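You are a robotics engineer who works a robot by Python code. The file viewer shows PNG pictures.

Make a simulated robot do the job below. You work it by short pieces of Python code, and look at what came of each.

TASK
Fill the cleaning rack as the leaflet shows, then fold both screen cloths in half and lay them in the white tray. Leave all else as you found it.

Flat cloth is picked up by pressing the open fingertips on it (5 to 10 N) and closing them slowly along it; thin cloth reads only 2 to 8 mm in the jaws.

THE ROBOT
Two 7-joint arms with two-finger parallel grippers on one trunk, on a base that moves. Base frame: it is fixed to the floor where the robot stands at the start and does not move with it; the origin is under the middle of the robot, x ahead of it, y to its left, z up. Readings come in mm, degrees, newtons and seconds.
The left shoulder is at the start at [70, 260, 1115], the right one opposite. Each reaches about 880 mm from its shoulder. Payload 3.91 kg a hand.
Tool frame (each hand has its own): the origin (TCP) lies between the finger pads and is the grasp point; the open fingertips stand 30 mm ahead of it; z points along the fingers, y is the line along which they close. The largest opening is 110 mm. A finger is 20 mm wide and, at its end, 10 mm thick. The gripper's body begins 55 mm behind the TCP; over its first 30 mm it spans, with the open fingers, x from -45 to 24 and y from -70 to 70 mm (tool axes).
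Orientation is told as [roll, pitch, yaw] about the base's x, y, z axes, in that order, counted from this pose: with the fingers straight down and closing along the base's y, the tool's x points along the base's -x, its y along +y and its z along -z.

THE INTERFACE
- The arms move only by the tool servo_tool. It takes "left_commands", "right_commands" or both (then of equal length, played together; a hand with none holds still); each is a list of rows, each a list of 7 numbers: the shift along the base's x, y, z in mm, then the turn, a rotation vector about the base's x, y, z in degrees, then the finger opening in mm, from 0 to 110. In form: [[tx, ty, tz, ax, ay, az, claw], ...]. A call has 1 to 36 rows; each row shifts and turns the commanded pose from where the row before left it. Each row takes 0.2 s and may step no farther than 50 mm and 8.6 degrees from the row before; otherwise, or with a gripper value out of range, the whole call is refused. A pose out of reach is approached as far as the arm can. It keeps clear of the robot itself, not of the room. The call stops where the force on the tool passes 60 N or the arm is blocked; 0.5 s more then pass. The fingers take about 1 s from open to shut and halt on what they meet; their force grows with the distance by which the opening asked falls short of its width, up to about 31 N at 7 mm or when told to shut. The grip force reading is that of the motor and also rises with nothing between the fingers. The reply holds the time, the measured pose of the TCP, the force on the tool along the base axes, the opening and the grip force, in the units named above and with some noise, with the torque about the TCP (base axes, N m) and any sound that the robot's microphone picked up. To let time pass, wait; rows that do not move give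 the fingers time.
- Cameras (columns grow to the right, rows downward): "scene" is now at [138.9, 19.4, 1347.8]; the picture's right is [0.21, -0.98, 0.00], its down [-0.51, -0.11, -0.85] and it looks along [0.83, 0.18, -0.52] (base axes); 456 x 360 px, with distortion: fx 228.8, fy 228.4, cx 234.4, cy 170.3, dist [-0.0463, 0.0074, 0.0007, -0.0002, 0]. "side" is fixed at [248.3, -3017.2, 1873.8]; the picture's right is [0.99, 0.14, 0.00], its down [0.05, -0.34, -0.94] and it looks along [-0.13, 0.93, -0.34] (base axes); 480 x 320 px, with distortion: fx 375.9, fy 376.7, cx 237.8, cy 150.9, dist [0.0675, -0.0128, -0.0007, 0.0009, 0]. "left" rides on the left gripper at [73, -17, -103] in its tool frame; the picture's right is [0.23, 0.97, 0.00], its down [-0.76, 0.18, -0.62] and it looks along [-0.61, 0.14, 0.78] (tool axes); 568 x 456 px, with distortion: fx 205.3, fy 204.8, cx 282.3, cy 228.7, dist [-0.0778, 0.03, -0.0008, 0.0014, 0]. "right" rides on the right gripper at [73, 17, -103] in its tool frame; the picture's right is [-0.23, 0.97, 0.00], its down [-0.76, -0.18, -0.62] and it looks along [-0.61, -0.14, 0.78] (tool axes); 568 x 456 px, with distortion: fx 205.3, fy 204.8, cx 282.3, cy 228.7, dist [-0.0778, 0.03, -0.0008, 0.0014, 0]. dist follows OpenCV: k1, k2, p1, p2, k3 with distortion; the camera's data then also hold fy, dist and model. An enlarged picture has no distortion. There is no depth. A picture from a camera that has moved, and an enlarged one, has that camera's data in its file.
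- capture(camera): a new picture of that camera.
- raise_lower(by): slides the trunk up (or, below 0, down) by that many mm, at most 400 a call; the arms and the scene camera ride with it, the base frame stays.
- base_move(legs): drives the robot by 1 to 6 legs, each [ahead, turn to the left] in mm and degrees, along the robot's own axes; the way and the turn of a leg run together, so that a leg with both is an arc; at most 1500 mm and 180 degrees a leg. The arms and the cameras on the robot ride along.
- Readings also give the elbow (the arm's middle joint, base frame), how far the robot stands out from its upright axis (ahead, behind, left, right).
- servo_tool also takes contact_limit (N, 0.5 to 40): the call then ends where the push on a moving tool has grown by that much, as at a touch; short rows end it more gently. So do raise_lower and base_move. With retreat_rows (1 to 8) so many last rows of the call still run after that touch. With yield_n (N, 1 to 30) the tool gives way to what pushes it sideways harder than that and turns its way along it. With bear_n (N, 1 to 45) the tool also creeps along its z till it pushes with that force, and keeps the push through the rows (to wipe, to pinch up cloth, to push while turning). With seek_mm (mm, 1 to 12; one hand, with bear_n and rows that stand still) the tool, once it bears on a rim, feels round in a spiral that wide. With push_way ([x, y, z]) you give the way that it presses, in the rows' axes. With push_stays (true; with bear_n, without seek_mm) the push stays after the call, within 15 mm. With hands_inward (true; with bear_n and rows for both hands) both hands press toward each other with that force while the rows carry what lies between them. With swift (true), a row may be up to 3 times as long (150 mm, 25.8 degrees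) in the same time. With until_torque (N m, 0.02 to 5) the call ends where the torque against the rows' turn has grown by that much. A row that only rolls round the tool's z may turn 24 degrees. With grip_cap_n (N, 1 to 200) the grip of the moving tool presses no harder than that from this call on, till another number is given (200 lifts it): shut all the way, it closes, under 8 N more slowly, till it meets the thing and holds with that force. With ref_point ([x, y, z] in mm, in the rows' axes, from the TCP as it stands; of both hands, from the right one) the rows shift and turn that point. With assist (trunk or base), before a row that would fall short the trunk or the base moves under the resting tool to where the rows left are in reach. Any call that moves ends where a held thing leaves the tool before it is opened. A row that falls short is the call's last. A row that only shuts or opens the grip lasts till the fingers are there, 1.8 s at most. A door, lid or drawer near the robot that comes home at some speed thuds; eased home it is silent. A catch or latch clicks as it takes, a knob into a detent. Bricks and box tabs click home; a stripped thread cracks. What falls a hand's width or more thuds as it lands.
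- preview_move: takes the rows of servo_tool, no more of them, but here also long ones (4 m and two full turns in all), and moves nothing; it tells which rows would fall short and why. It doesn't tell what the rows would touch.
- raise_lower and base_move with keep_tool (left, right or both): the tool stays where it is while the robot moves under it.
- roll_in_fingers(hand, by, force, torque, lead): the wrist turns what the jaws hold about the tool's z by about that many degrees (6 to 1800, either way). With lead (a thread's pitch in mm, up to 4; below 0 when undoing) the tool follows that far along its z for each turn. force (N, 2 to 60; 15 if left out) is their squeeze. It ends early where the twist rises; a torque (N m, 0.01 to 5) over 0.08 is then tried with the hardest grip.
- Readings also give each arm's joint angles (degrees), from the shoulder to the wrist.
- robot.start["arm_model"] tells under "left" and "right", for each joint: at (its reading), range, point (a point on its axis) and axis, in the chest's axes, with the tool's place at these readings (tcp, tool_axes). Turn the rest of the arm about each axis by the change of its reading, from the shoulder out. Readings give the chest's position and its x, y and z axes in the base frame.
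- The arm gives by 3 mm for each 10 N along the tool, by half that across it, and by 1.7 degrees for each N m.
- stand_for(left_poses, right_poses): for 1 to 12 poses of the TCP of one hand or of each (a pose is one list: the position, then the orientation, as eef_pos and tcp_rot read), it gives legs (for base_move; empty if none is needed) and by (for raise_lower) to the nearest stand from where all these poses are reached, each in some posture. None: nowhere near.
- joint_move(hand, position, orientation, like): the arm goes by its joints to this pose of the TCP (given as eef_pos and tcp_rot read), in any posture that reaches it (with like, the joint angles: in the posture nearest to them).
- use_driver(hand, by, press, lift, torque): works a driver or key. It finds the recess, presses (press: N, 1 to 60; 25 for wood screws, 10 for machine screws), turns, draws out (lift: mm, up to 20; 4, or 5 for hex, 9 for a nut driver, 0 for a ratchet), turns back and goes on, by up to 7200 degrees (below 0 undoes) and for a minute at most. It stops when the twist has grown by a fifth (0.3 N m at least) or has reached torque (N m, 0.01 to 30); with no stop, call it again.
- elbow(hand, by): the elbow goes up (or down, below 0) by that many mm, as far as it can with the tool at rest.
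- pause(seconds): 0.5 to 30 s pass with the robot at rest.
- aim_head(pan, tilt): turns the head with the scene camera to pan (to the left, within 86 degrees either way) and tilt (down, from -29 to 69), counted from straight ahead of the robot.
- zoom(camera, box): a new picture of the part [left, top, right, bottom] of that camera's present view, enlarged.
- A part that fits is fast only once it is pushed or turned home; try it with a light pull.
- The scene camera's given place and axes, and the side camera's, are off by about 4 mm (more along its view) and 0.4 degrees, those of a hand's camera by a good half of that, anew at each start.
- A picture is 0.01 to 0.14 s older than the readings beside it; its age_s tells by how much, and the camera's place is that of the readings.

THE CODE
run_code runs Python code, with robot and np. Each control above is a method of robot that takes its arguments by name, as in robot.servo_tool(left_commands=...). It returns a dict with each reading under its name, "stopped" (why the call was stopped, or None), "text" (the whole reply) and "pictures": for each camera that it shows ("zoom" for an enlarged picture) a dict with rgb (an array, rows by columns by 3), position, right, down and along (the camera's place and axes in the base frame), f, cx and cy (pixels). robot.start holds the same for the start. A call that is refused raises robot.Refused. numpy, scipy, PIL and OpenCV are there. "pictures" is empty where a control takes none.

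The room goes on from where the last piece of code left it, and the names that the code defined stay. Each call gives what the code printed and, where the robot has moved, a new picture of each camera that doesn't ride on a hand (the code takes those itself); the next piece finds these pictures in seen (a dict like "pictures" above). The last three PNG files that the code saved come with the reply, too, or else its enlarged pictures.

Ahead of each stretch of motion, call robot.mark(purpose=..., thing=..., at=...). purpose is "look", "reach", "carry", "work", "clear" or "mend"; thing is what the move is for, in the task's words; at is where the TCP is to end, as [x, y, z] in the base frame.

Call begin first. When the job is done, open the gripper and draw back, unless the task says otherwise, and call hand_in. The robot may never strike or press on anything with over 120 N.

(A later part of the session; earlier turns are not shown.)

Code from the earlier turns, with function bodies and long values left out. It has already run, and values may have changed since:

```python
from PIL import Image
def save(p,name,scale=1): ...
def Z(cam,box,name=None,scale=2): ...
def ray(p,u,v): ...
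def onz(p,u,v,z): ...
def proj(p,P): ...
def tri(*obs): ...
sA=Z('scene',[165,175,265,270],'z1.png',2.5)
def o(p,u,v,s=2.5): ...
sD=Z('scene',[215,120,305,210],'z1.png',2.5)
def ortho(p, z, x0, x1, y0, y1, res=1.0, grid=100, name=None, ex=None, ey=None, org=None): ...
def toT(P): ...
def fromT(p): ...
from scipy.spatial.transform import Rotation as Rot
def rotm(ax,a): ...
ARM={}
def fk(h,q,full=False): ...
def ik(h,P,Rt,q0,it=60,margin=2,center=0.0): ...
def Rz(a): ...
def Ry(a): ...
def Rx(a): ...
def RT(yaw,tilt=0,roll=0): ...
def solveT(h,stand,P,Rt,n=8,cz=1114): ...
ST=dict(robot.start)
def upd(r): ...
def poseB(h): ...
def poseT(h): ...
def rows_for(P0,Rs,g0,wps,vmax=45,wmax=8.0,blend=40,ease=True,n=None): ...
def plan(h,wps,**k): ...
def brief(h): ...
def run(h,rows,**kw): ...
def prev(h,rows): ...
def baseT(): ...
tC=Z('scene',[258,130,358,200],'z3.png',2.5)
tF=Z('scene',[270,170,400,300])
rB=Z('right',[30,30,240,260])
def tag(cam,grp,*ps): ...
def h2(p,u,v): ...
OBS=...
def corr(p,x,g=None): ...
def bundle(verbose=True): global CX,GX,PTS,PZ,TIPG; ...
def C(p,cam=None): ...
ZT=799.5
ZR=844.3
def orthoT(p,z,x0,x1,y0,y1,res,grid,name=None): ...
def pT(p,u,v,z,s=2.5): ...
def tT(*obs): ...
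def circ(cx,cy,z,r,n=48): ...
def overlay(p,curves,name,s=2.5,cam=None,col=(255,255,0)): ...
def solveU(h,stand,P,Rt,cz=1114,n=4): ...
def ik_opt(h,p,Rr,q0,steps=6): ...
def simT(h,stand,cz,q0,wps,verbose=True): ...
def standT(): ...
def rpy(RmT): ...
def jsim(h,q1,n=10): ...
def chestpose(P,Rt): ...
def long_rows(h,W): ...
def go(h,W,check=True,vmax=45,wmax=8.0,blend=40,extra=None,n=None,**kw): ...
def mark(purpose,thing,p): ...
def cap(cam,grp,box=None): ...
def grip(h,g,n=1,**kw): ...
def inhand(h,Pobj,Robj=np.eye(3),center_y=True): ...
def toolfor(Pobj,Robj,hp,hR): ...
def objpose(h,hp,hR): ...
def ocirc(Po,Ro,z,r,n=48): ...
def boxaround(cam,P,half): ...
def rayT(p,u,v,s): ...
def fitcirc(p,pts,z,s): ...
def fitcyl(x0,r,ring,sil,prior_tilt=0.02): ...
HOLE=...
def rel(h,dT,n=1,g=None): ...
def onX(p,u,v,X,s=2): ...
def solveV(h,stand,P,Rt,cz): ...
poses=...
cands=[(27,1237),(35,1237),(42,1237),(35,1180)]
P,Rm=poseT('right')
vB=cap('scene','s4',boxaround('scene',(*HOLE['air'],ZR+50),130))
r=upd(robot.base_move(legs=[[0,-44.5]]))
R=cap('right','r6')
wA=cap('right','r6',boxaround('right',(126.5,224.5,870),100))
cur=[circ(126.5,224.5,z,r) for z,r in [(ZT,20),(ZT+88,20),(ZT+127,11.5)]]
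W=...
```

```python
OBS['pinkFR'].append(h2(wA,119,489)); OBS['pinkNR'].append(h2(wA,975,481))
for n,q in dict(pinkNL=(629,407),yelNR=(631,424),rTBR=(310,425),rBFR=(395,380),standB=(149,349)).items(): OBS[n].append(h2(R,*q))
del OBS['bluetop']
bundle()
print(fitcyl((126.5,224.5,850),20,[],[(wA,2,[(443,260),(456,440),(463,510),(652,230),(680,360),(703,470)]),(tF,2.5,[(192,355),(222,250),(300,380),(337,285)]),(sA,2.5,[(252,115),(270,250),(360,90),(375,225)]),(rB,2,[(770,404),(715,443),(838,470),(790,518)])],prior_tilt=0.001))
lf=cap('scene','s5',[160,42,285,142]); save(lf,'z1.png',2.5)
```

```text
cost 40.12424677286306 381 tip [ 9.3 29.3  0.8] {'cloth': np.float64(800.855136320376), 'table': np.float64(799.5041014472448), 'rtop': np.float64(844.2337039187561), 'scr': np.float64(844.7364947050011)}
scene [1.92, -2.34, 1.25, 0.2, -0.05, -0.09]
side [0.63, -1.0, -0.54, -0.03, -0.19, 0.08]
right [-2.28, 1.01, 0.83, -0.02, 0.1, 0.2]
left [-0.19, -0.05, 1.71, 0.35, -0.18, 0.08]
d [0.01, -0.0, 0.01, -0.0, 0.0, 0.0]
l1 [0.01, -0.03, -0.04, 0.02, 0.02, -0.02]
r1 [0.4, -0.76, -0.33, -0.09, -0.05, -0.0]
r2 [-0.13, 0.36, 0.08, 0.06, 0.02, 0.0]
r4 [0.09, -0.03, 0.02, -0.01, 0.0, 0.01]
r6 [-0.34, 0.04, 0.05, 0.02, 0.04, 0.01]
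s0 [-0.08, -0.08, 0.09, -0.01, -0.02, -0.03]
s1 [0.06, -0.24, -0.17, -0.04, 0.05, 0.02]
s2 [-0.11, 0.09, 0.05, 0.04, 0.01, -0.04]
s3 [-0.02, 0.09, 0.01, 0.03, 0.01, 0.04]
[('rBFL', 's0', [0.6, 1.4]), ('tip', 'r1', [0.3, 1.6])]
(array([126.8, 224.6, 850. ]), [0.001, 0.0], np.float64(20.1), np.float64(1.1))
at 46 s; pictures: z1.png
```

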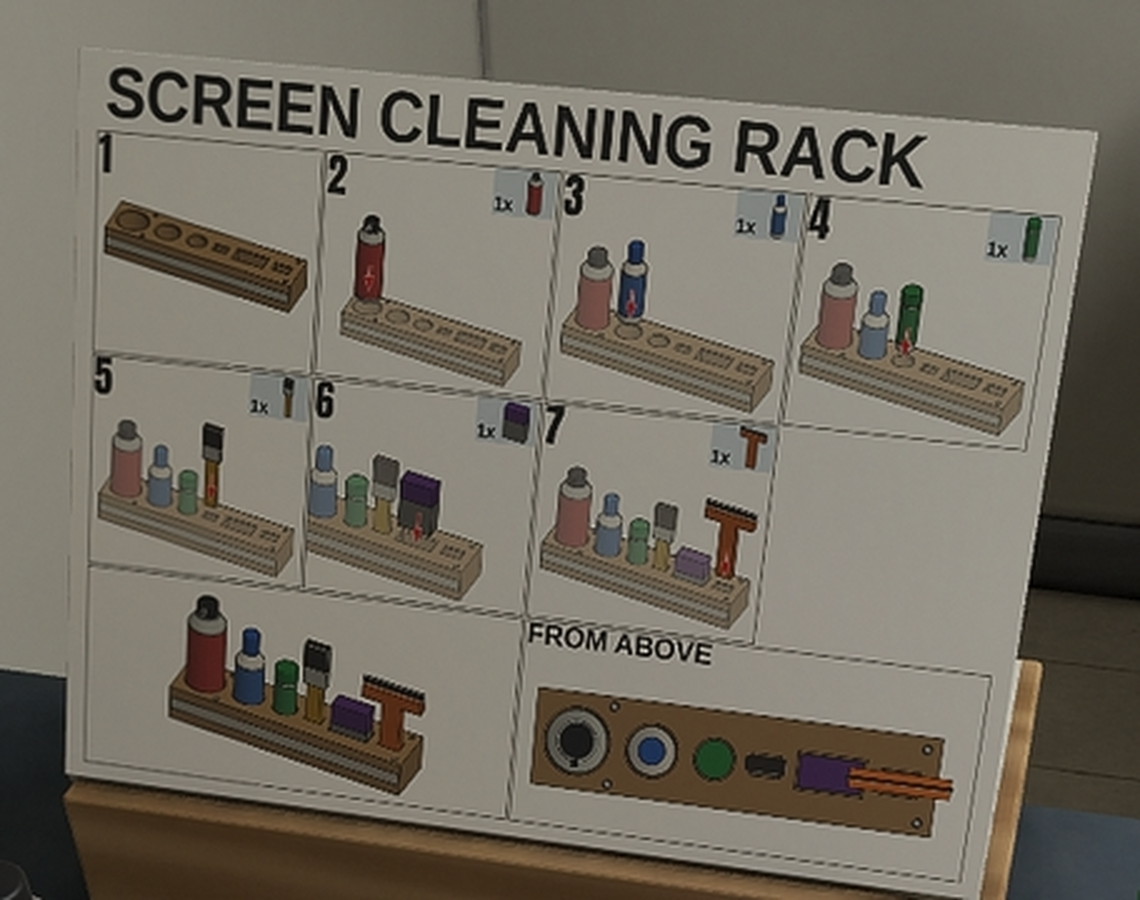

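```python
Bc=np.array([127.0,224.8,0]); Rg=RT(100,25); Pg=Bc+[0,0,871]-10*Rg[:,2]
go('right',[(Pg-Rg[:,2]*60+[0,8,8],Rg,66),(Pg,Rg,66)],vmax=35)
grip('right',30)
hp,hR=inhand('right',Bc+[0,0,ZT]); print(hp); hp[1]=0
Pp,Rp=toolfor((*HOLE['mist'],ZR+10),Rz(-18),hp,hR); print(Pp)
P,Rm=poseT('right')
if 36<ST['right_finger_gap']<42:
    mark('carry','glass mist bottle',Pp-[0,0,42])
    go('right',[(P+[3,8,45],None),((215,400,965),RT(92,25)),(Pp+[-8,-25,22],Rp),(Pp,Rp)],vmax=40)
    Po,Ro=objpose('right',hp,hR); print(Po,np.round(Ro[:,2],3).tolist())
    vA=cap('right','r7',boxaround('right',(*HOLE['mist'],ZR+10),65)); vB=cap('scene','s7',boxaround('scene',(*HOLE['mist'],ZR+20),100))
    cur=[ocirc(Po,Ro,z,20) for z in (0,12,88)]+[circ(*HOLE[k],ZR,r) for k,r in (('mist',22.5),('swab',17.5))]
    overlay(vA,cur,'z1.png',2); overlay(vB,cur,'z2.png',2.5)
```

```text
preview 5 rows: every row is in reach
right T [129.  219.8 879.3] z [-0.072, 0.416, -0.906] y [-0.984, -0.18, -0.005] F [-0.8  0.7 -0.1] gap 66.3 gf 0.0 q [84.3, 63.1, -115.3, 133.4, -42.2, -18.6, 76.2] elb [ 198.2 -106.4 1204.1] chest z 1238.2 stopped None
["right joints allow a turn about the tool's z of: [90.0, -240.0]"]
right T [128.5 219.6 879.5] z [-0.069, 0.417, -0.906] y [-0.984, -0.176, -0.006] F [0.1 0.2 0.5] gap 39.3 gf 27.4 q [84.3, 63.1, -115.3, 133.5, -42.3, -18.7, 76.3] elb [ 198.2 -106.4 1204.1] chest z 1238.2 stopped None
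["right joints allow a turn about the tool's z of: [90.0, -240.0]"]
[28.9  1.  74.8]
[328.2 628.8 934.3]
preview 14 rows: every row is in reach
right T [327.1 629.9 937.2] z [0.064, 0.418, -0.906] y [-0.99, 0.141, -0.005] F [-0.4 -0.1 -1. ] gap 39.3 gf 27.5 q [88.4, -8.0, -116.2, 28.9, -48.2, 24.6, 88.2] elb [ 155.6  331.9 1217.7] chest z 1241.1 stopped None
["right joints allow a turn about the tool's z of: [90.0, -290.0]"]
[328.3 635.2 857.2] [0.002, -0.0, 1.0]
at 51 s; pictures: scene, side, z1.png, z2.png
```

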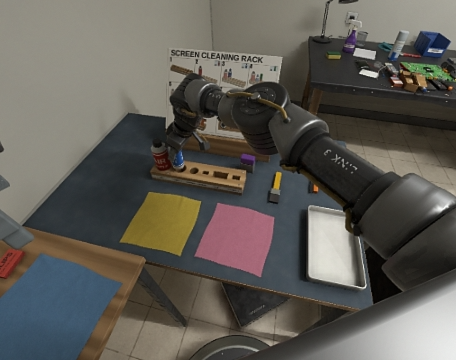

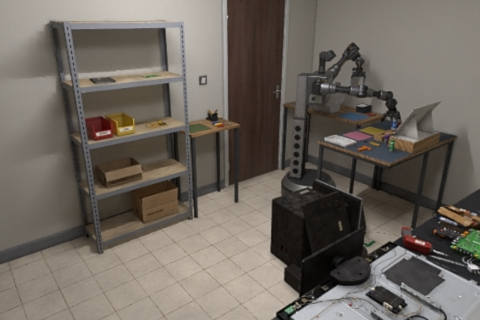

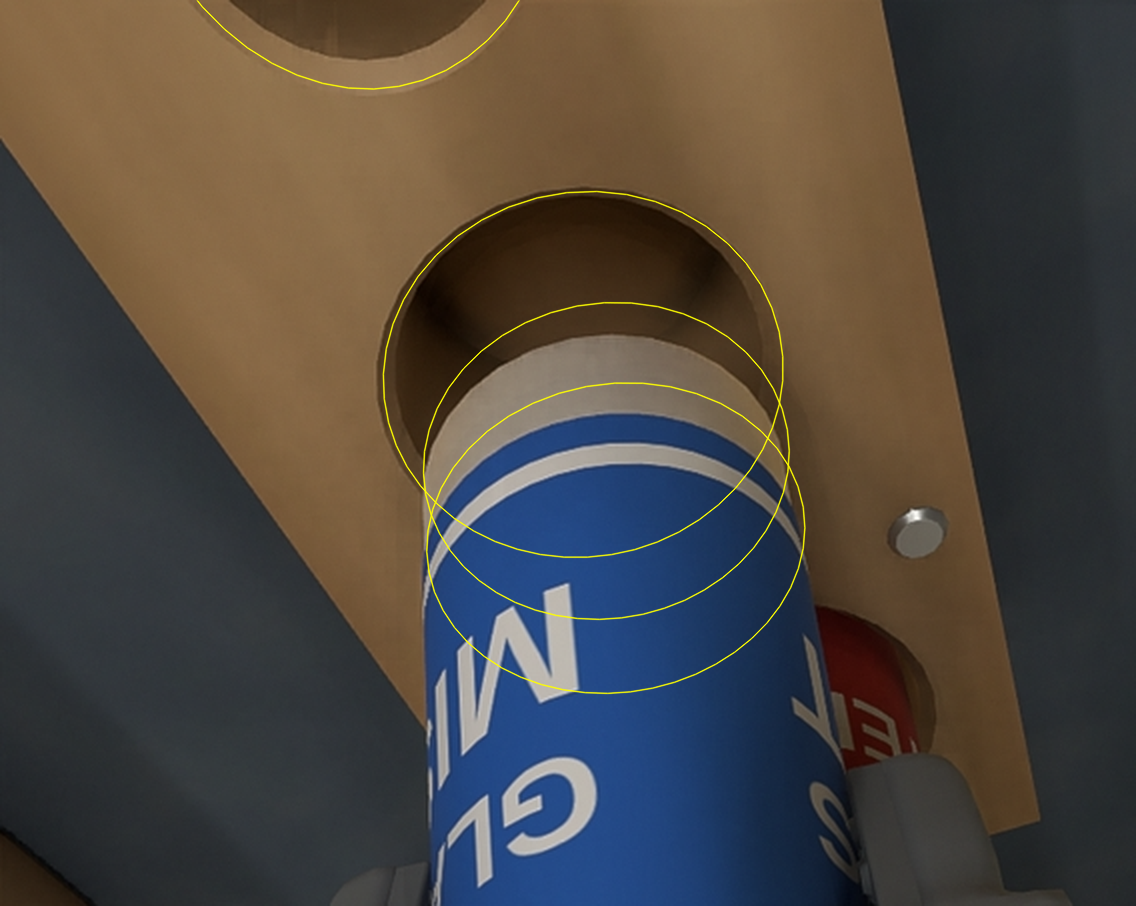

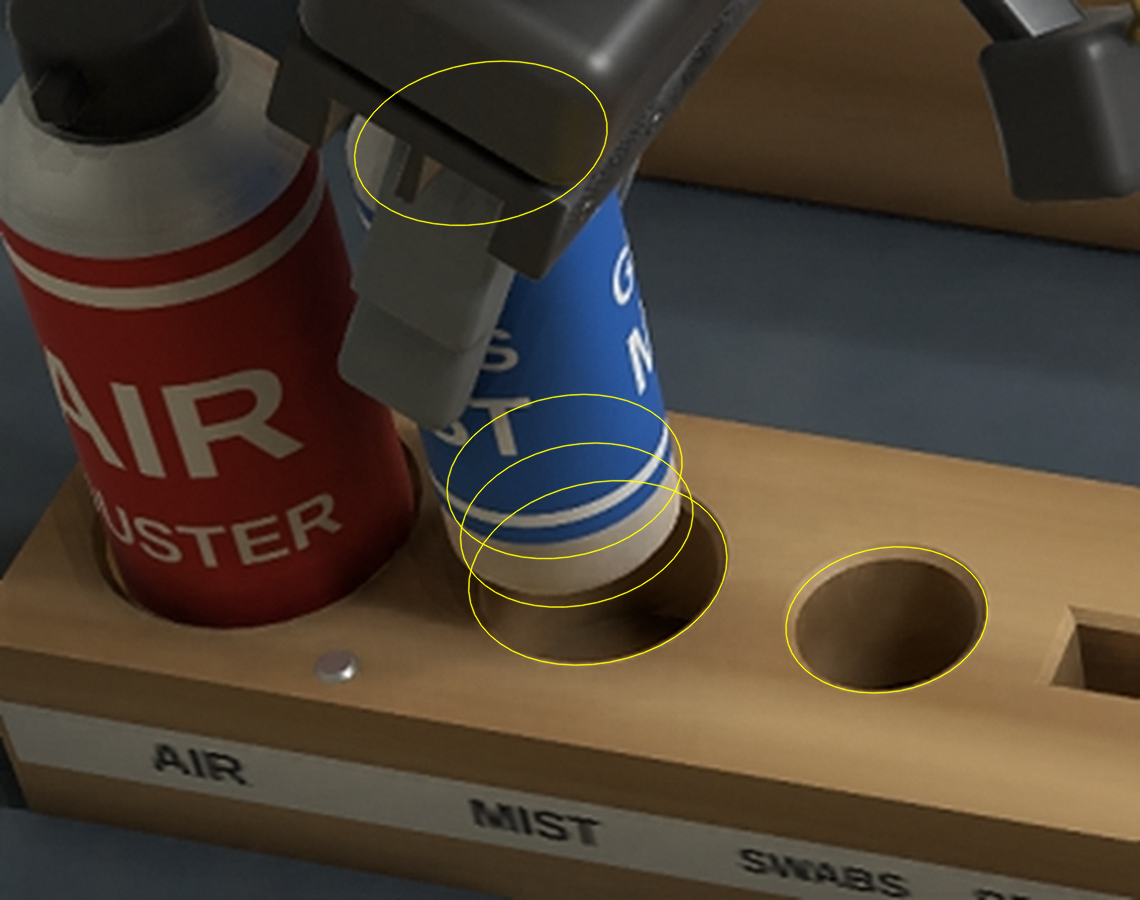

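```python
print(fitcyl(Po+[0,0,12],20,[(vA,2,[(432,540),(470,485),(540,432),(630,413),(700,425),(760,465),(793,515)]),(vB,2.5,[(450,515),(490,538),(530,544),(580,537),(630,513),(665,478)])],
   [(vA,2,[(424,620),(430,860),(815,600),(845,760)]),(vB,2.5,[(421,432),(440,500),(620,200),(645,310),(670,430)])]))
print('hole vA',fitcirc(vA,[(378,390),(392,300),(450,228),(520,194),(585,187),(660,202),(740,260),(778,340),(400,462)],ZR,2))
print('screw',pT(vA,917,535,845.3,2),pT(vB,337,664,845.3),toT(PTS['s3']))
```

```text
(array([329.3, 637.2, 871.4]), [0.009, -0.005], np.float64(20.2), np.float64(0.6))
hole vA (array([329.8, 633.4,  22.5]), np.float64(0.21950165511607622))
screw [297.9 668.7 845.3] [297.8 669.3 845.3] [297.5 669.  844.7]
at 51 s; pictures: none, as the robot has not moved
```

```python
P,Rm=poseT('right'); hp=Rm.T@(np.array([329.1,637.2,858.5])-P); HOLE['mist']=(329.6,633.7)
run('right',rel('right',(0.2,-3.0,-8),2),contact_limit=8)
print(objpose('right',hp,hR)[0])
```

```text
right T [328.  628.1 928.4] z [0.062, 0.418, -0.906] y [-0.99, 0.141, -0.003] F [ 0.2 -0.1 -1.9] gap 39.3 gf 27.8 q [87.5, -7.4, -115.7, 29.7, -47.8, 23.5, 87.9] elb [ 155.7  330.  1212.6] chest z 1241.0 stopped None
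["right joints allow a turn about the tool's z of: [100.0, -290.0]"]
[329.9 635.4 849.7]
at 52 s; pictures: scene, side
```

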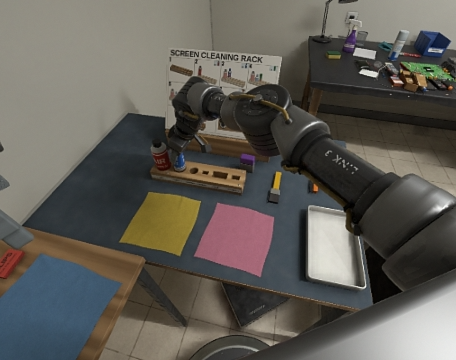

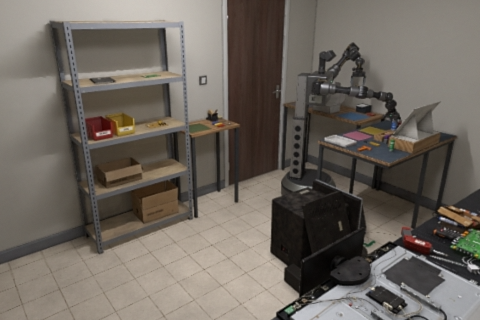

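```python
run('right',rel('right',(-0.2,-1.6,-3),1)+rel('right',(0,0,-39),8),contact_limit=7)
print(objpose('right',hp,hR)[0])
```

```text
right T [327.7 625.9 891.1] z [0.059, 0.42, -0.906] y [-0.991, 0.136, -0.002] F [-0.4  3.1  0.6] gap 39.3 gf 28.1 q [83.9, -9.3, -118.9, 24.7, -44.3, 25.6, 87.7] elb [ 142.7  337.9 1180.7] chest z 1236.4 stopped stopped in row 9 (right hand): the force on the tool changed by as much as was asked; the commanded pose now lies on the row's line, as far along as the tool got
["right joints allow a turn about the tool's z of: [90.0, -290.0]", "stopped in row 9 (right hand): the force on the tool changed by as much as was asked; the commanded pose now lies on the row's line, as far along as the tool got"]
[329.4 633.3 812.4]
at 54 s; pictures: scene, side
```

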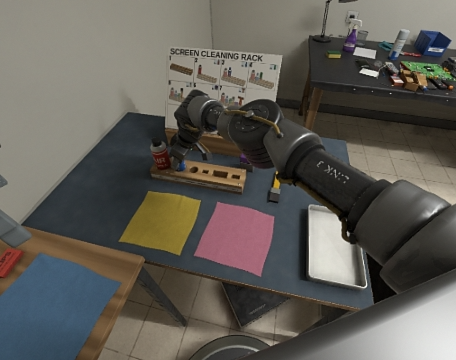

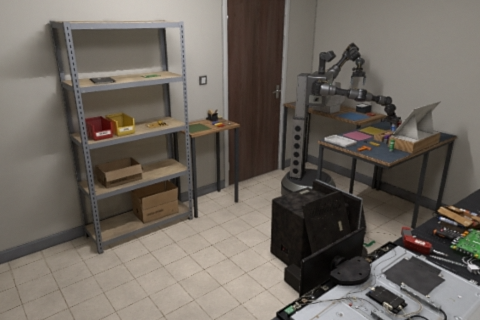

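```python
mark('clear','glass mist bottle',(323,590,965))
grip('right',62)
Gc=np.array([550.0,244.3,0]); Rg=RT(30,35); Pg=Gc+[0,0,880]-8*Rg[:,2]
P,Rm=poseT('right')
mark('reach','foam swabs tube',Pg)
go('right',[(P-Rm[:,2]*75,None,62),((375,330,975),RT(52,32),60),(Pg-Rg[:,2]*75,Rg,58)])
wA=cap('right','r8',boxaround('right',(550,244,850),85)); R=cap('right','r8')
cur=[circ(*Gc[:2],z,r) for z,r in [(ZT,15),(ZT+76,16),(ZT+94,16)]]
overlay(wA,cur,'z1.png',2); save(R,'r.png',2)
```

```text
right T [328.1 624.3 890. ] z [0.059, 0.42, -0.906] y [-0.991, 0.136, -0.002] F [ 0.5 -0.2  0. ] gap 62.3 gf 0.1 q [84.0, -8.7, -118.2, 25.8, -44.5, 24.8, 87.4] elb [ 148.4  335.5 1182.4] chest z 1236.5 stopped None
["right joints allow a turn about the tool's z of: [90.0, -290.0]"]
preview 13 rows: every row is in reach
right T [510.  220.1 948.3] z [0.497, 0.29, -0.818] y [-0.5, 0.866, 0.003] F [0.1 0.4 0.1] gap 58.5 gf 0.0 q [89.3, 51.5, -103.5, 76.9, -44.0, -11.6, 112.5] elb [ 232.8  -32.6 1223.6] chest z 1232.9 stopped None
["right joints allow a turn about the tool's z of: [70.0, -300.0]"]
at 59 s; pictures: scene, side, z1.png, r.png
```

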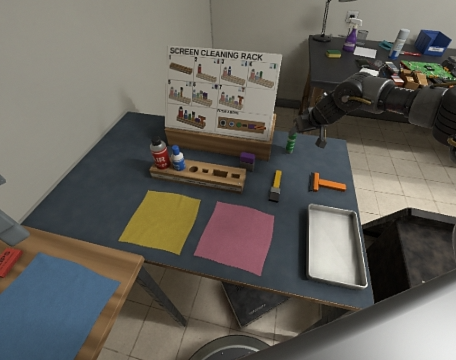

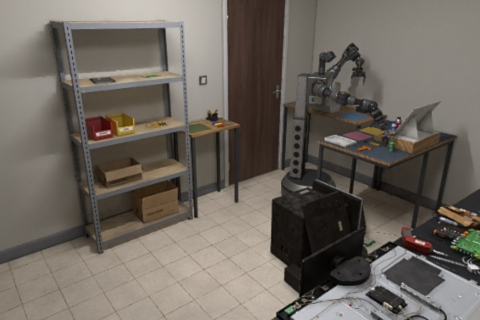

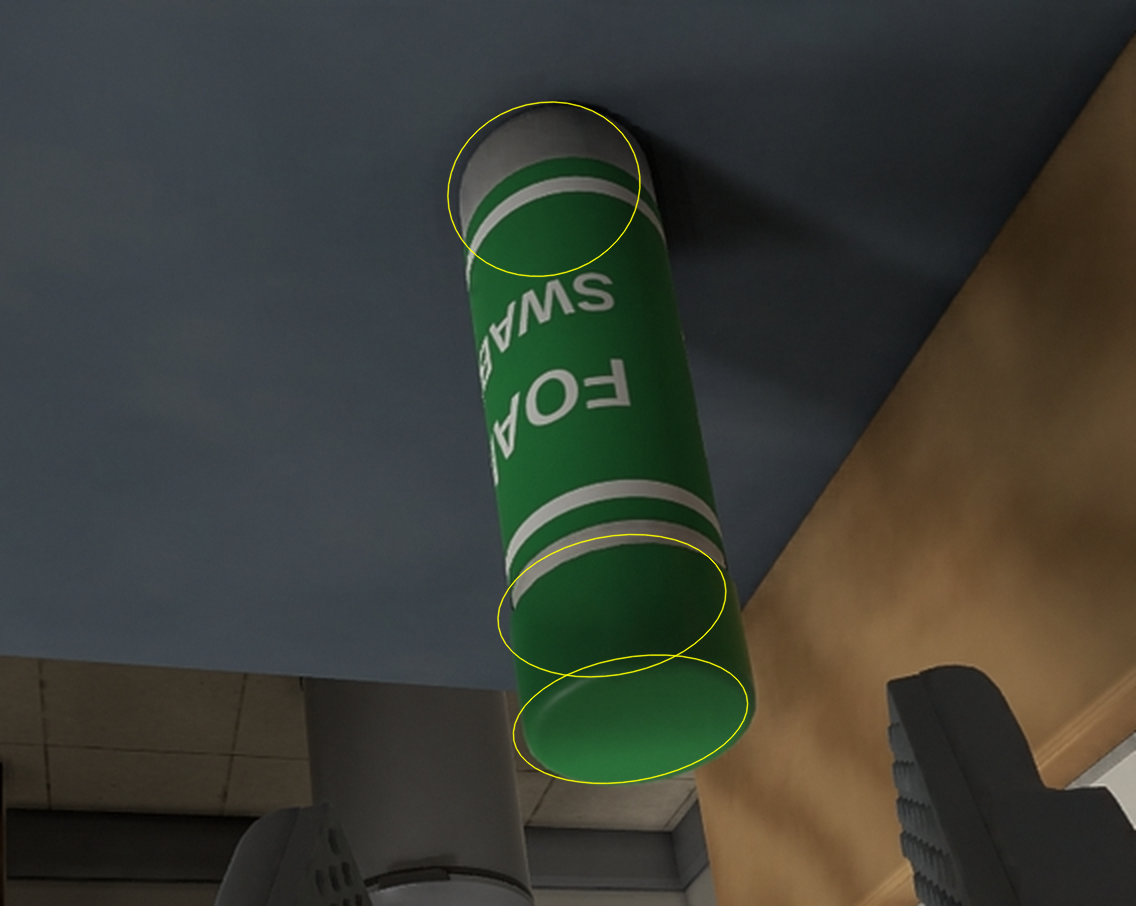

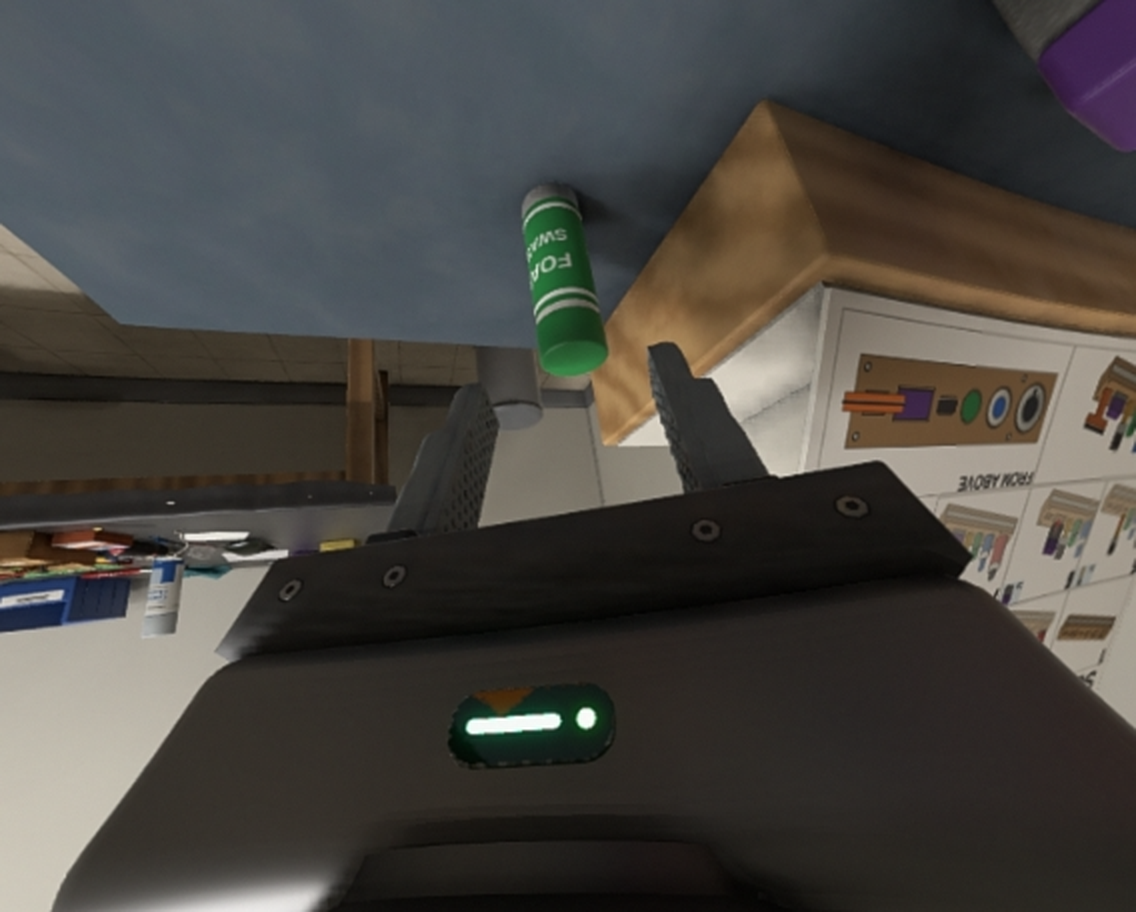

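```python
Gc=np.array([549.5,245.4,0]); Pg=Gc+[0,0,880]-8*Rg[:,2]
go('right',[(Pg,Rg,56)],vmax=30)
grip('right',21)
hp,hR=inhand('right',Gc+[0,0,ZT]); print(hp); hp[1]=0
Pp,Rp=toolfor((*HOLE['swab'],ZR+9),Rz(45),hp,hR); print(Pp)
P,Rm=poseT('right')
if 27<ST['right_finger_gap']<34:
    mark('carry','foam swabs tube',Pp-[0,0,41])
    go('right',[(P+[-15,-5,50],None),((400,285,978),RT(48,35)),(Pp+[3,-60,32],Rz(-3)@Rp),(Pp,Rp)],vmax=40)
    Po,Ro=objpose('right',hp,hR); print(Po,np.round(Ro[:,2],3).tolist())
    vA=cap('right','r9',boxaround('right',(*HOLE['swab'],ZR+20),65)); vB=cap('scene','s9',boxaround('scene',(*HOLE['swab'],ZR+20),100))
    cur=[ocirc(Po,Ro,z,15) for z in (0,12,76)]+[circ(*HOLE[k],ZR,r) for k,r in (('mist',22.5),('swab',17.5))]
    overlay(vA,cur,'z1.png',2); overlay(vB,cur,'z2.png',2.5)
```

```text
preview 4 rows: every row is in reach
right T [543.7 244.1 886.3] z [0.498, 0.285, -0.819] y [-0.502, 0.865, -0.004] F [0.  0.1 0.1] gap 56.6 gf 0.0 q [81.7, 42.1, -103.6, 58.8, -37.1, -6.4, 106.8] elb [ 244.5   27.6 1179.7] chest z 1232.9 stopped None
["right joints allow a turn about the tool's z of: [340.0, -300.0]"]
right T [544.  244.2 886.2] z [0.498, 0.284, -0.819] y [-0.5, 0.866, -0.004] F [ 0.5 -0.4  1.2] gap 30.4 gf 28.9 q [81.7, 42.1, -103.6, 58.8, -37.1, -6.4, 106.8] elb [ 244.5   27.6 1179.7] chest z 1232.9 stopped None
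["right joints allow a turn about the tool's z of: [340.0, -300.0]"]
[45.3 -1.3 74.1]
[327.7 575.4 940. ]
preview 14 rows: every row is in reach
right T [328.3 576.  940.5] z [0.156, 0.554, -0.818] y [-0.965, 0.263, -0.006] F [-0.3  1.1 -0.8] gap 30.4 gf 28.3 q [86.5, 14.6, -101.6, 66.9, -42.5, -3.1, 96.9] elb [ 226.9  207.3 1208.9] chest z 1239.8 stopped None
["right joints allow a turn about the tool's z of: [180.0, -300.0]"]
[330.2 581.2 853.8] [-0.002, -0.001, 1.0]
at 64 s; pictures: scene, side, z1.png, z2.png
```

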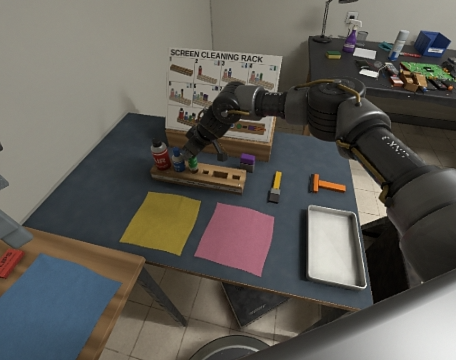

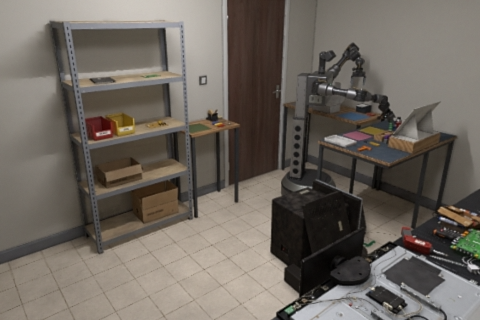

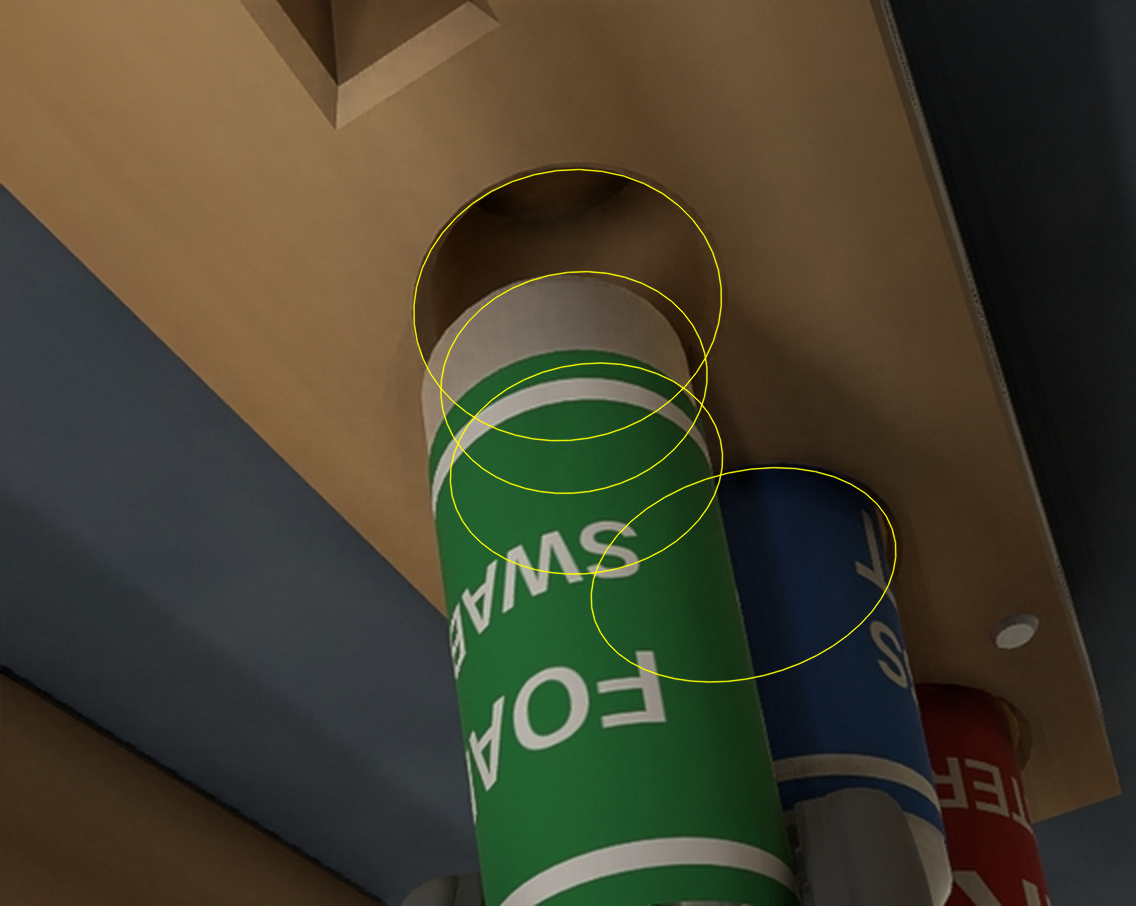

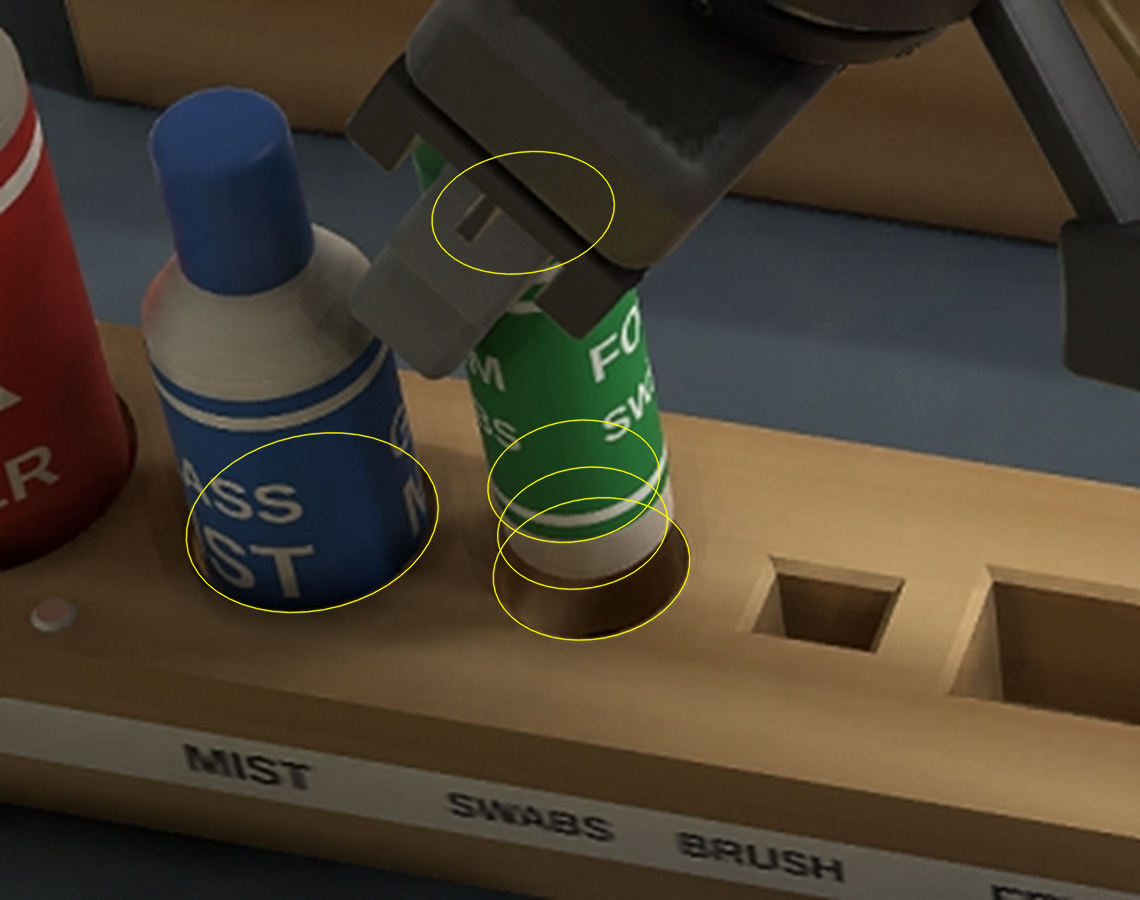

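```python
fc=fitcyl(Po+[0,0,10],15,[(vA,2,[(432,450),(465,400),(520,365),(585,349),(640,358),(685,390),(703,425)]),(vB,2.5,[(510,528),(540,541),(580,541),(620,526),(655,497)])],
   [(vA,2,[(428,470),(448,640),(476,860),(717,490),(752,660),(785,830)]),(vB,2.5,[(470,385),(488,465),(498,510),(642,310),(658,405),(668,470)])]); print(fc)
print('hole vA',fitcirc(vA,[(412,310),(428,250),(475,195),(530,169),(585,163),(650,181),(700,225),(724,290)],ZR,2))
print('brush hole corner',pT(vA,336,128,ZR,2),pT(vA,500,20,ZR,2),[pT(vB,*q,ZR)[:2] for q in [(772,557),(906,577),(877,653),(738,628)]])
print('screw',pT(vA,1016,633,845.3,2),pT(vB,53,613,845.3),toT(PTS['s3']))
```

```text
(array([331.9, 580.8, 864.7]), [-0.019, -0.008], np.float64(15.4), np.float64(1.2))
hole vA (array([329.1, 580.1,  17.6]), np.float64(0.1642424119269137))
brush hole corner [338.2 549.7 844.3] [319.4 549.6 844.3] [array([338.8, 549.6]), array([339.3, 524.7]), array([320.6, 524.4]), array([321. , 550.2])]
screw [296.5 668.7 845.3] [297.5 669.6 845.3] [297.5 669.  844.7]
at 64 s; pictures: none, as the robot has not moved
```

```python
P,Rm=poseT('right'); hp=Rm.T@(np.array([332.0,580.8,854.3])-P)
run('right',rel('right',(-2.5,-0.4,-6),2),contact_limit=7)
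Po=objpose('right',hp,hR)[0]; print(Po); d=np.array([329.3,580.3])-Po[:2]
if np.linalg.norm(d)<2.5 and not ST['stopped']:
    run('right',rel('right',(0.7*d[0],0.7*d[1],-3),1)+rel('right',(0,0,-(Po[2]-3-808)),8),contact_limit=7)
    print(objpose('right',hp,hR)[0])
```

```text
right T [325.9 574.7 933.8] z [0.155, 0.549, -0.821] y [-0.964, 0.264, -0.006] F [-0.5  0.1  0.4] gap 30.4 gf 28.6 q [85.8, 14.6, -101.7, 67.0, -42.1, -3.6, 96.7] elb [ 224.4  206.  1207. ] chest z 1239.8 stopped None
["right joints allow a turn about the tool's z of: [180.0, -300.0]"]
[329.5 579.1 847.6]
right T [324.5 576.5 898.7] z [0.154, 0.552, -0.819] y [-0.965, 0.263, -0.004] F [ 0.9 -0.1  2.6] gap 30.4 gf 28.4 q [82.1, 13.5, -102.1, 63.8, -39.2, -4.1, 93.9] elb [ 221.9  212.3 1180.7] chest z 1239.8 stopped stopped in row 9 (right hand): the force on the tool changed by as much as was asked; the commanded pose now lies on the row's line, as far along as the tool got
["right joints allow a turn about the tool's z of: [190.0, -290.0]", "stopped in row 9 (right hand): the force on the tool changed by as much as was asked; the commanded pose now lies on the row's line, as far along as the tool got"]
[328.  581.2 812.5]
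at 68 s; pictures: scene, side
```

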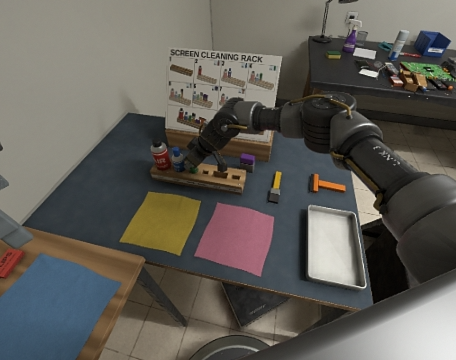

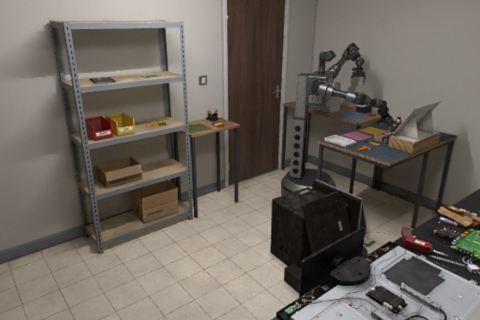

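```python
bA=cap('scene','s10',boxaround('scene',(350,280,805),110))
im=np.hstack([orthoT(p,811.5,265,435,245,315,0.2,10) for p in (tC,sD,bA)]); Image.fromarray(im).save('z1.png')
for th in (45,40,35):
    for k,(P,Rt) in dict(g=((325,280,829),RT(-3,th,180)),pre=((275,283,880),RT(-3,th,180)),p=((305,537,896),RT(0,90-th)),up=((305,537,950),RT(0,90-th))).items():
        st,cz=standT(); b=solveV('right',st,P,Rt,cz); print(th,k,None if b is None else (round(b[0]),b[1].round()))
```

```text
45 g (14, array([  84.,   24., -128.,  100.,  -70.,  -54.,   28.]))
45 pre (5, array([  95.,   11., -142.,  115.,  -79.,  -46.,   58.]))
45 p (12, array([  89.,  -11., -126.,   62.,  -70.,  -28., -161.]))
45 up (11, array([  97.,  -10., -127.,   69.,  -73.,  -22., -157.]))
40 g (18, array([  86.,   26., -127.,  100.,  -66.,  -49.,   22.]))
40 pre (9, array([  96.,   16., -137.,  115.,  -75.,  -43.,   48.]))
40 p (11, array([  88.,  -12., -126.,   62.,  -73.,  -33., -159.]))
40 up (9, array([  96.,  -12., -128.,   69.,  -75.,  -27., -154.]))
35 g (21, array([  87.,   28., -126.,  100.,  -63.,  -43.,   16.]))
35 pre (13, array([  96.,   21., -133.,  115.,  -71.,  -39.,   39.]))
35 p (8, array([  86.,  -13., -126.,   61.,  -76.,  -39., -157.]))
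35 up (6, array([  95.,  -14., -129.,   68.,  -78.,  -31., -151.]))
at 68 s; pictures: z1.png
```

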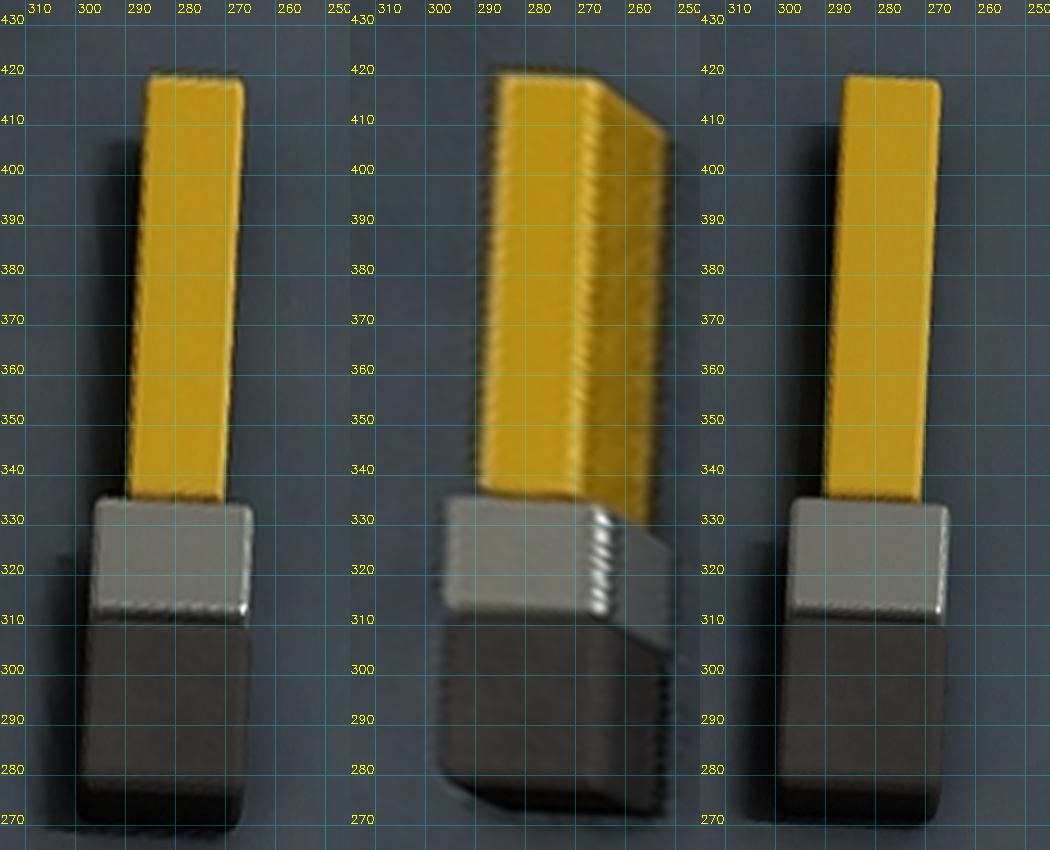

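```python
mark('clear','foam swabs tube',(315,540,950))
grip('right',52)
TB=42; Rg=RT(-2.7,TB,180); corner=np.array([350,279.5,ZT+1.5]); Pg=corner-Rg@[-10,0,30]; print(Pg)
P,Rm=poseT('right')
mark('reach','brush',Pg)
go('right',[(P-Rm[:,2]*60,None,52),((315,370,945),Rot.from_matrix(np.array([Rm,Rg])).mean([0.35,0.65]).as_matrix(),48),(Pg+[-12,0.5,42],Rg,44)])
wA=cap('right','r11',boxaround('right',(355,280,805),95)); R=cap('right','r11')
def obox(Po,Ro,x0,x1,y0,y1,z0,z1):
    f=lambda x,y,z: fromT(np.array(Po)+Ro@[x,y,z])
    return [np.array([f(x0,y0,z),f(x1,y0,z),f(x1,y1,z),f(x0,y1,z),f(x0,y0,z)]) for z in (z0,z1)]+[np.array([f(x,y,z0),f(x,y,z1)]) for x in (x0,x1) for y in (y0,y1)]
# brush frame: origin at the handle's end, z up the handle, y across its width
Rbr=Rz(-2.7)@Ry(-90); Pbr=np.array([420,276.2,ZT+6.3])
def brushwire(Po,Ro): return obox(Po,Ro,-6,6,-10,10,0,85.5)+obox(Po,Ro,-6.5,6.5,-16,16,85.5,108)
overlay(wA,brushwire(Pbr,Rbr),'z1.png',2); save(R,'r.png',2)
```

```text
right T [326.  577.1 897.3] z [0.148, 0.551, -0.821] y [-0.965, 0.264, 0.003] F [0.4 0.3 1.2] gap 51.9 gf 0.0 q [82.0, 13.4, -102.0, 63.2, -39.4, -3.5, 93.9] elb [ 219.   214.7 1181.1] chest z 1239.8 stopped None
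["right joints allow a turn about the tool's z of: [190.0, -290.0]"]
[337.4 280.1 830. ]
preview 18 rows: every row is in reach
right T [325.6 280.5 873.8] z [0.666, -0.032, -0.745] y [-0.044, -0.999, 0.004] F [0.7 0.4 0. ] gap 44.7 gf 0.1 q [92.8, 24.2, -131.1, 106.4, -70.4, -46.2, 29.7] elb [ 247.1  141.5 1236.2] chest z 1239.9 stopped None
["right joints allow a turn about the tool's z of: [150.0, -200.0]"]
at 73 s; pictures: scene, side, z1.png, r.png
```

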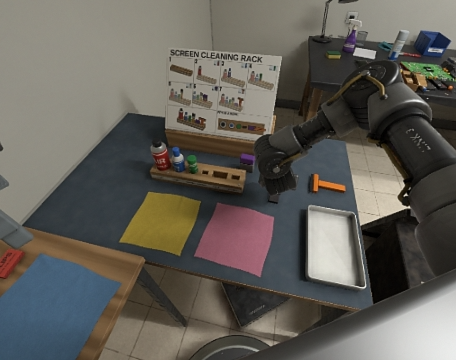

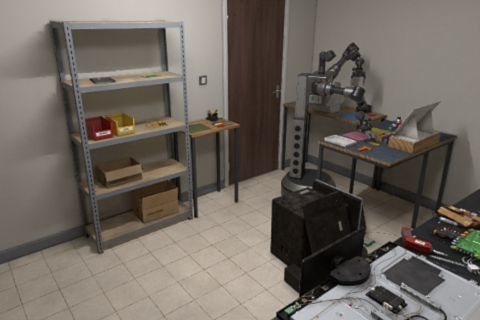

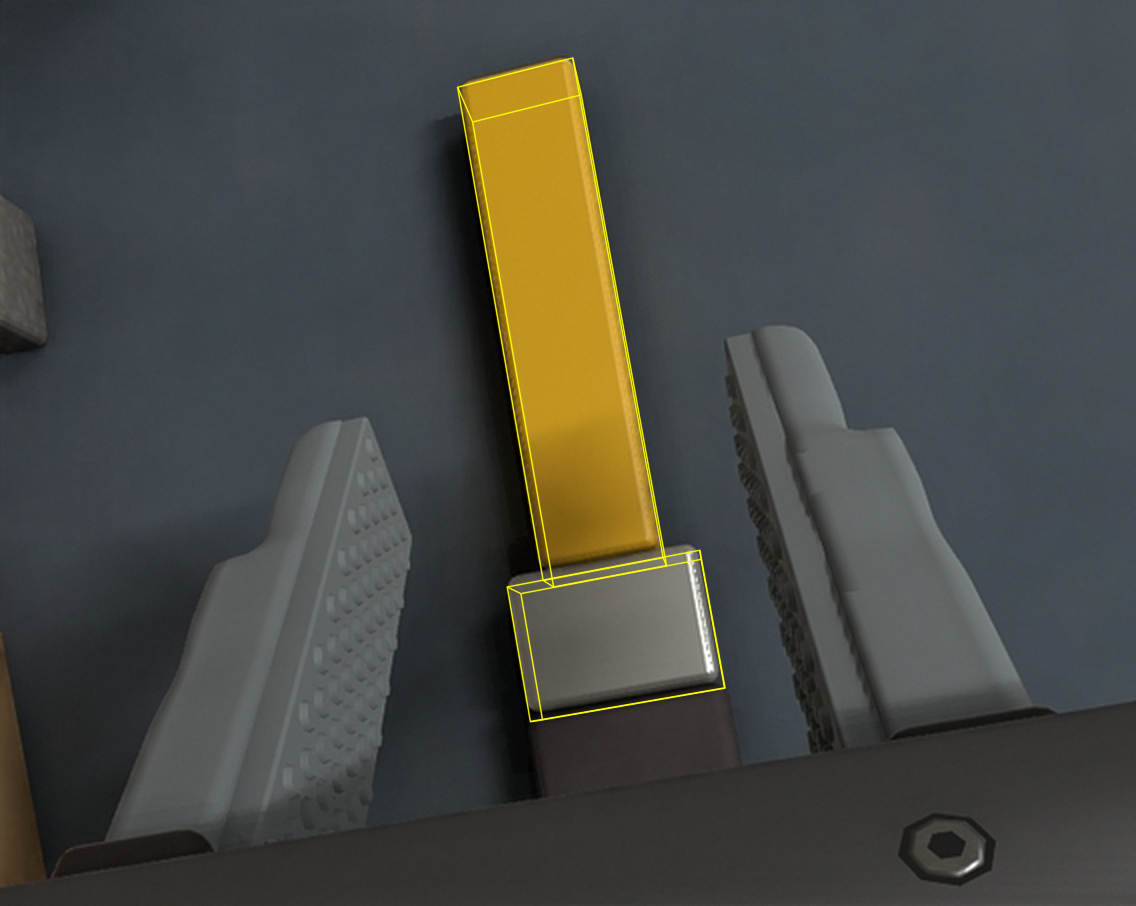

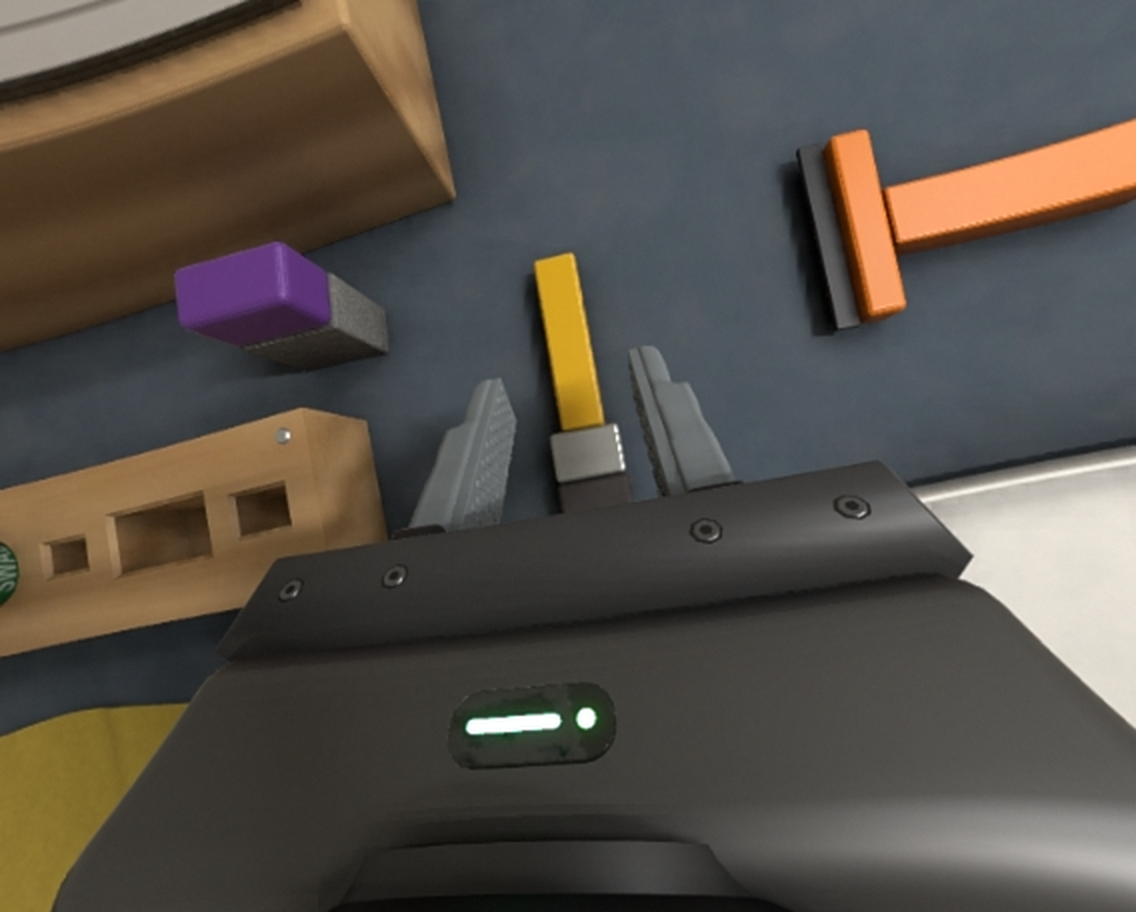

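```python
fA=cap('right','r11',[75,105,235,235]); blA=cap('right','r11',[385,40,568,185])
corner=np.array([352,279.5,ZT+1.5]); Pg=corner-Rg@[-10,0,30]
go('right',[(Pg+[-1,0,8],Rg,40)],vmax=25,check=False)
go('right',[(Pg,Rg,40)],vmax=5,check=False,ease=None) if False else go('right',[(Pg,Rg,40)],vmax=5,check=False,contact_limit=4)
P,Rm=poseT('right'); print('corner',P+Rm@[-10,0,30])
```

```text
right T [339. 280. 838.] z [0.668, -0.032, -0.743] y [-0.047, -0.999, 0.001] F [-0.4  0.3  0.3] gap 39.8 gf 0.0 q [86.0, 27.1, -126.1, 99.6, -65.9, -50.1, 19.4] elb [ 246.4  122.5 1195.7] chest z 1238.4 stopped None
["right joints allow a turn about the tool's z of: [170.0, -200.0]"]
right T [338.  279.3 828.9] z [0.668, -0.032, -0.743] y [-0.047, -0.999, 0.001] F [-0.5 -0.2 -0.1] gap 39.8 gf 0.0 q [82.9, 28.5, -122.5, 98.3, -66.2, -52.1, 16.3] elb [ 242.2  111.2 1179.4] chest z 1239.6 stopped None
["right joints allow a turn about the tool's z of: [360.0, -200.0]"]
corner [350.6 278.7 799.9]
at 75 s; pictures: scene, side, 145_zoom.png, 146_zoom.png
```

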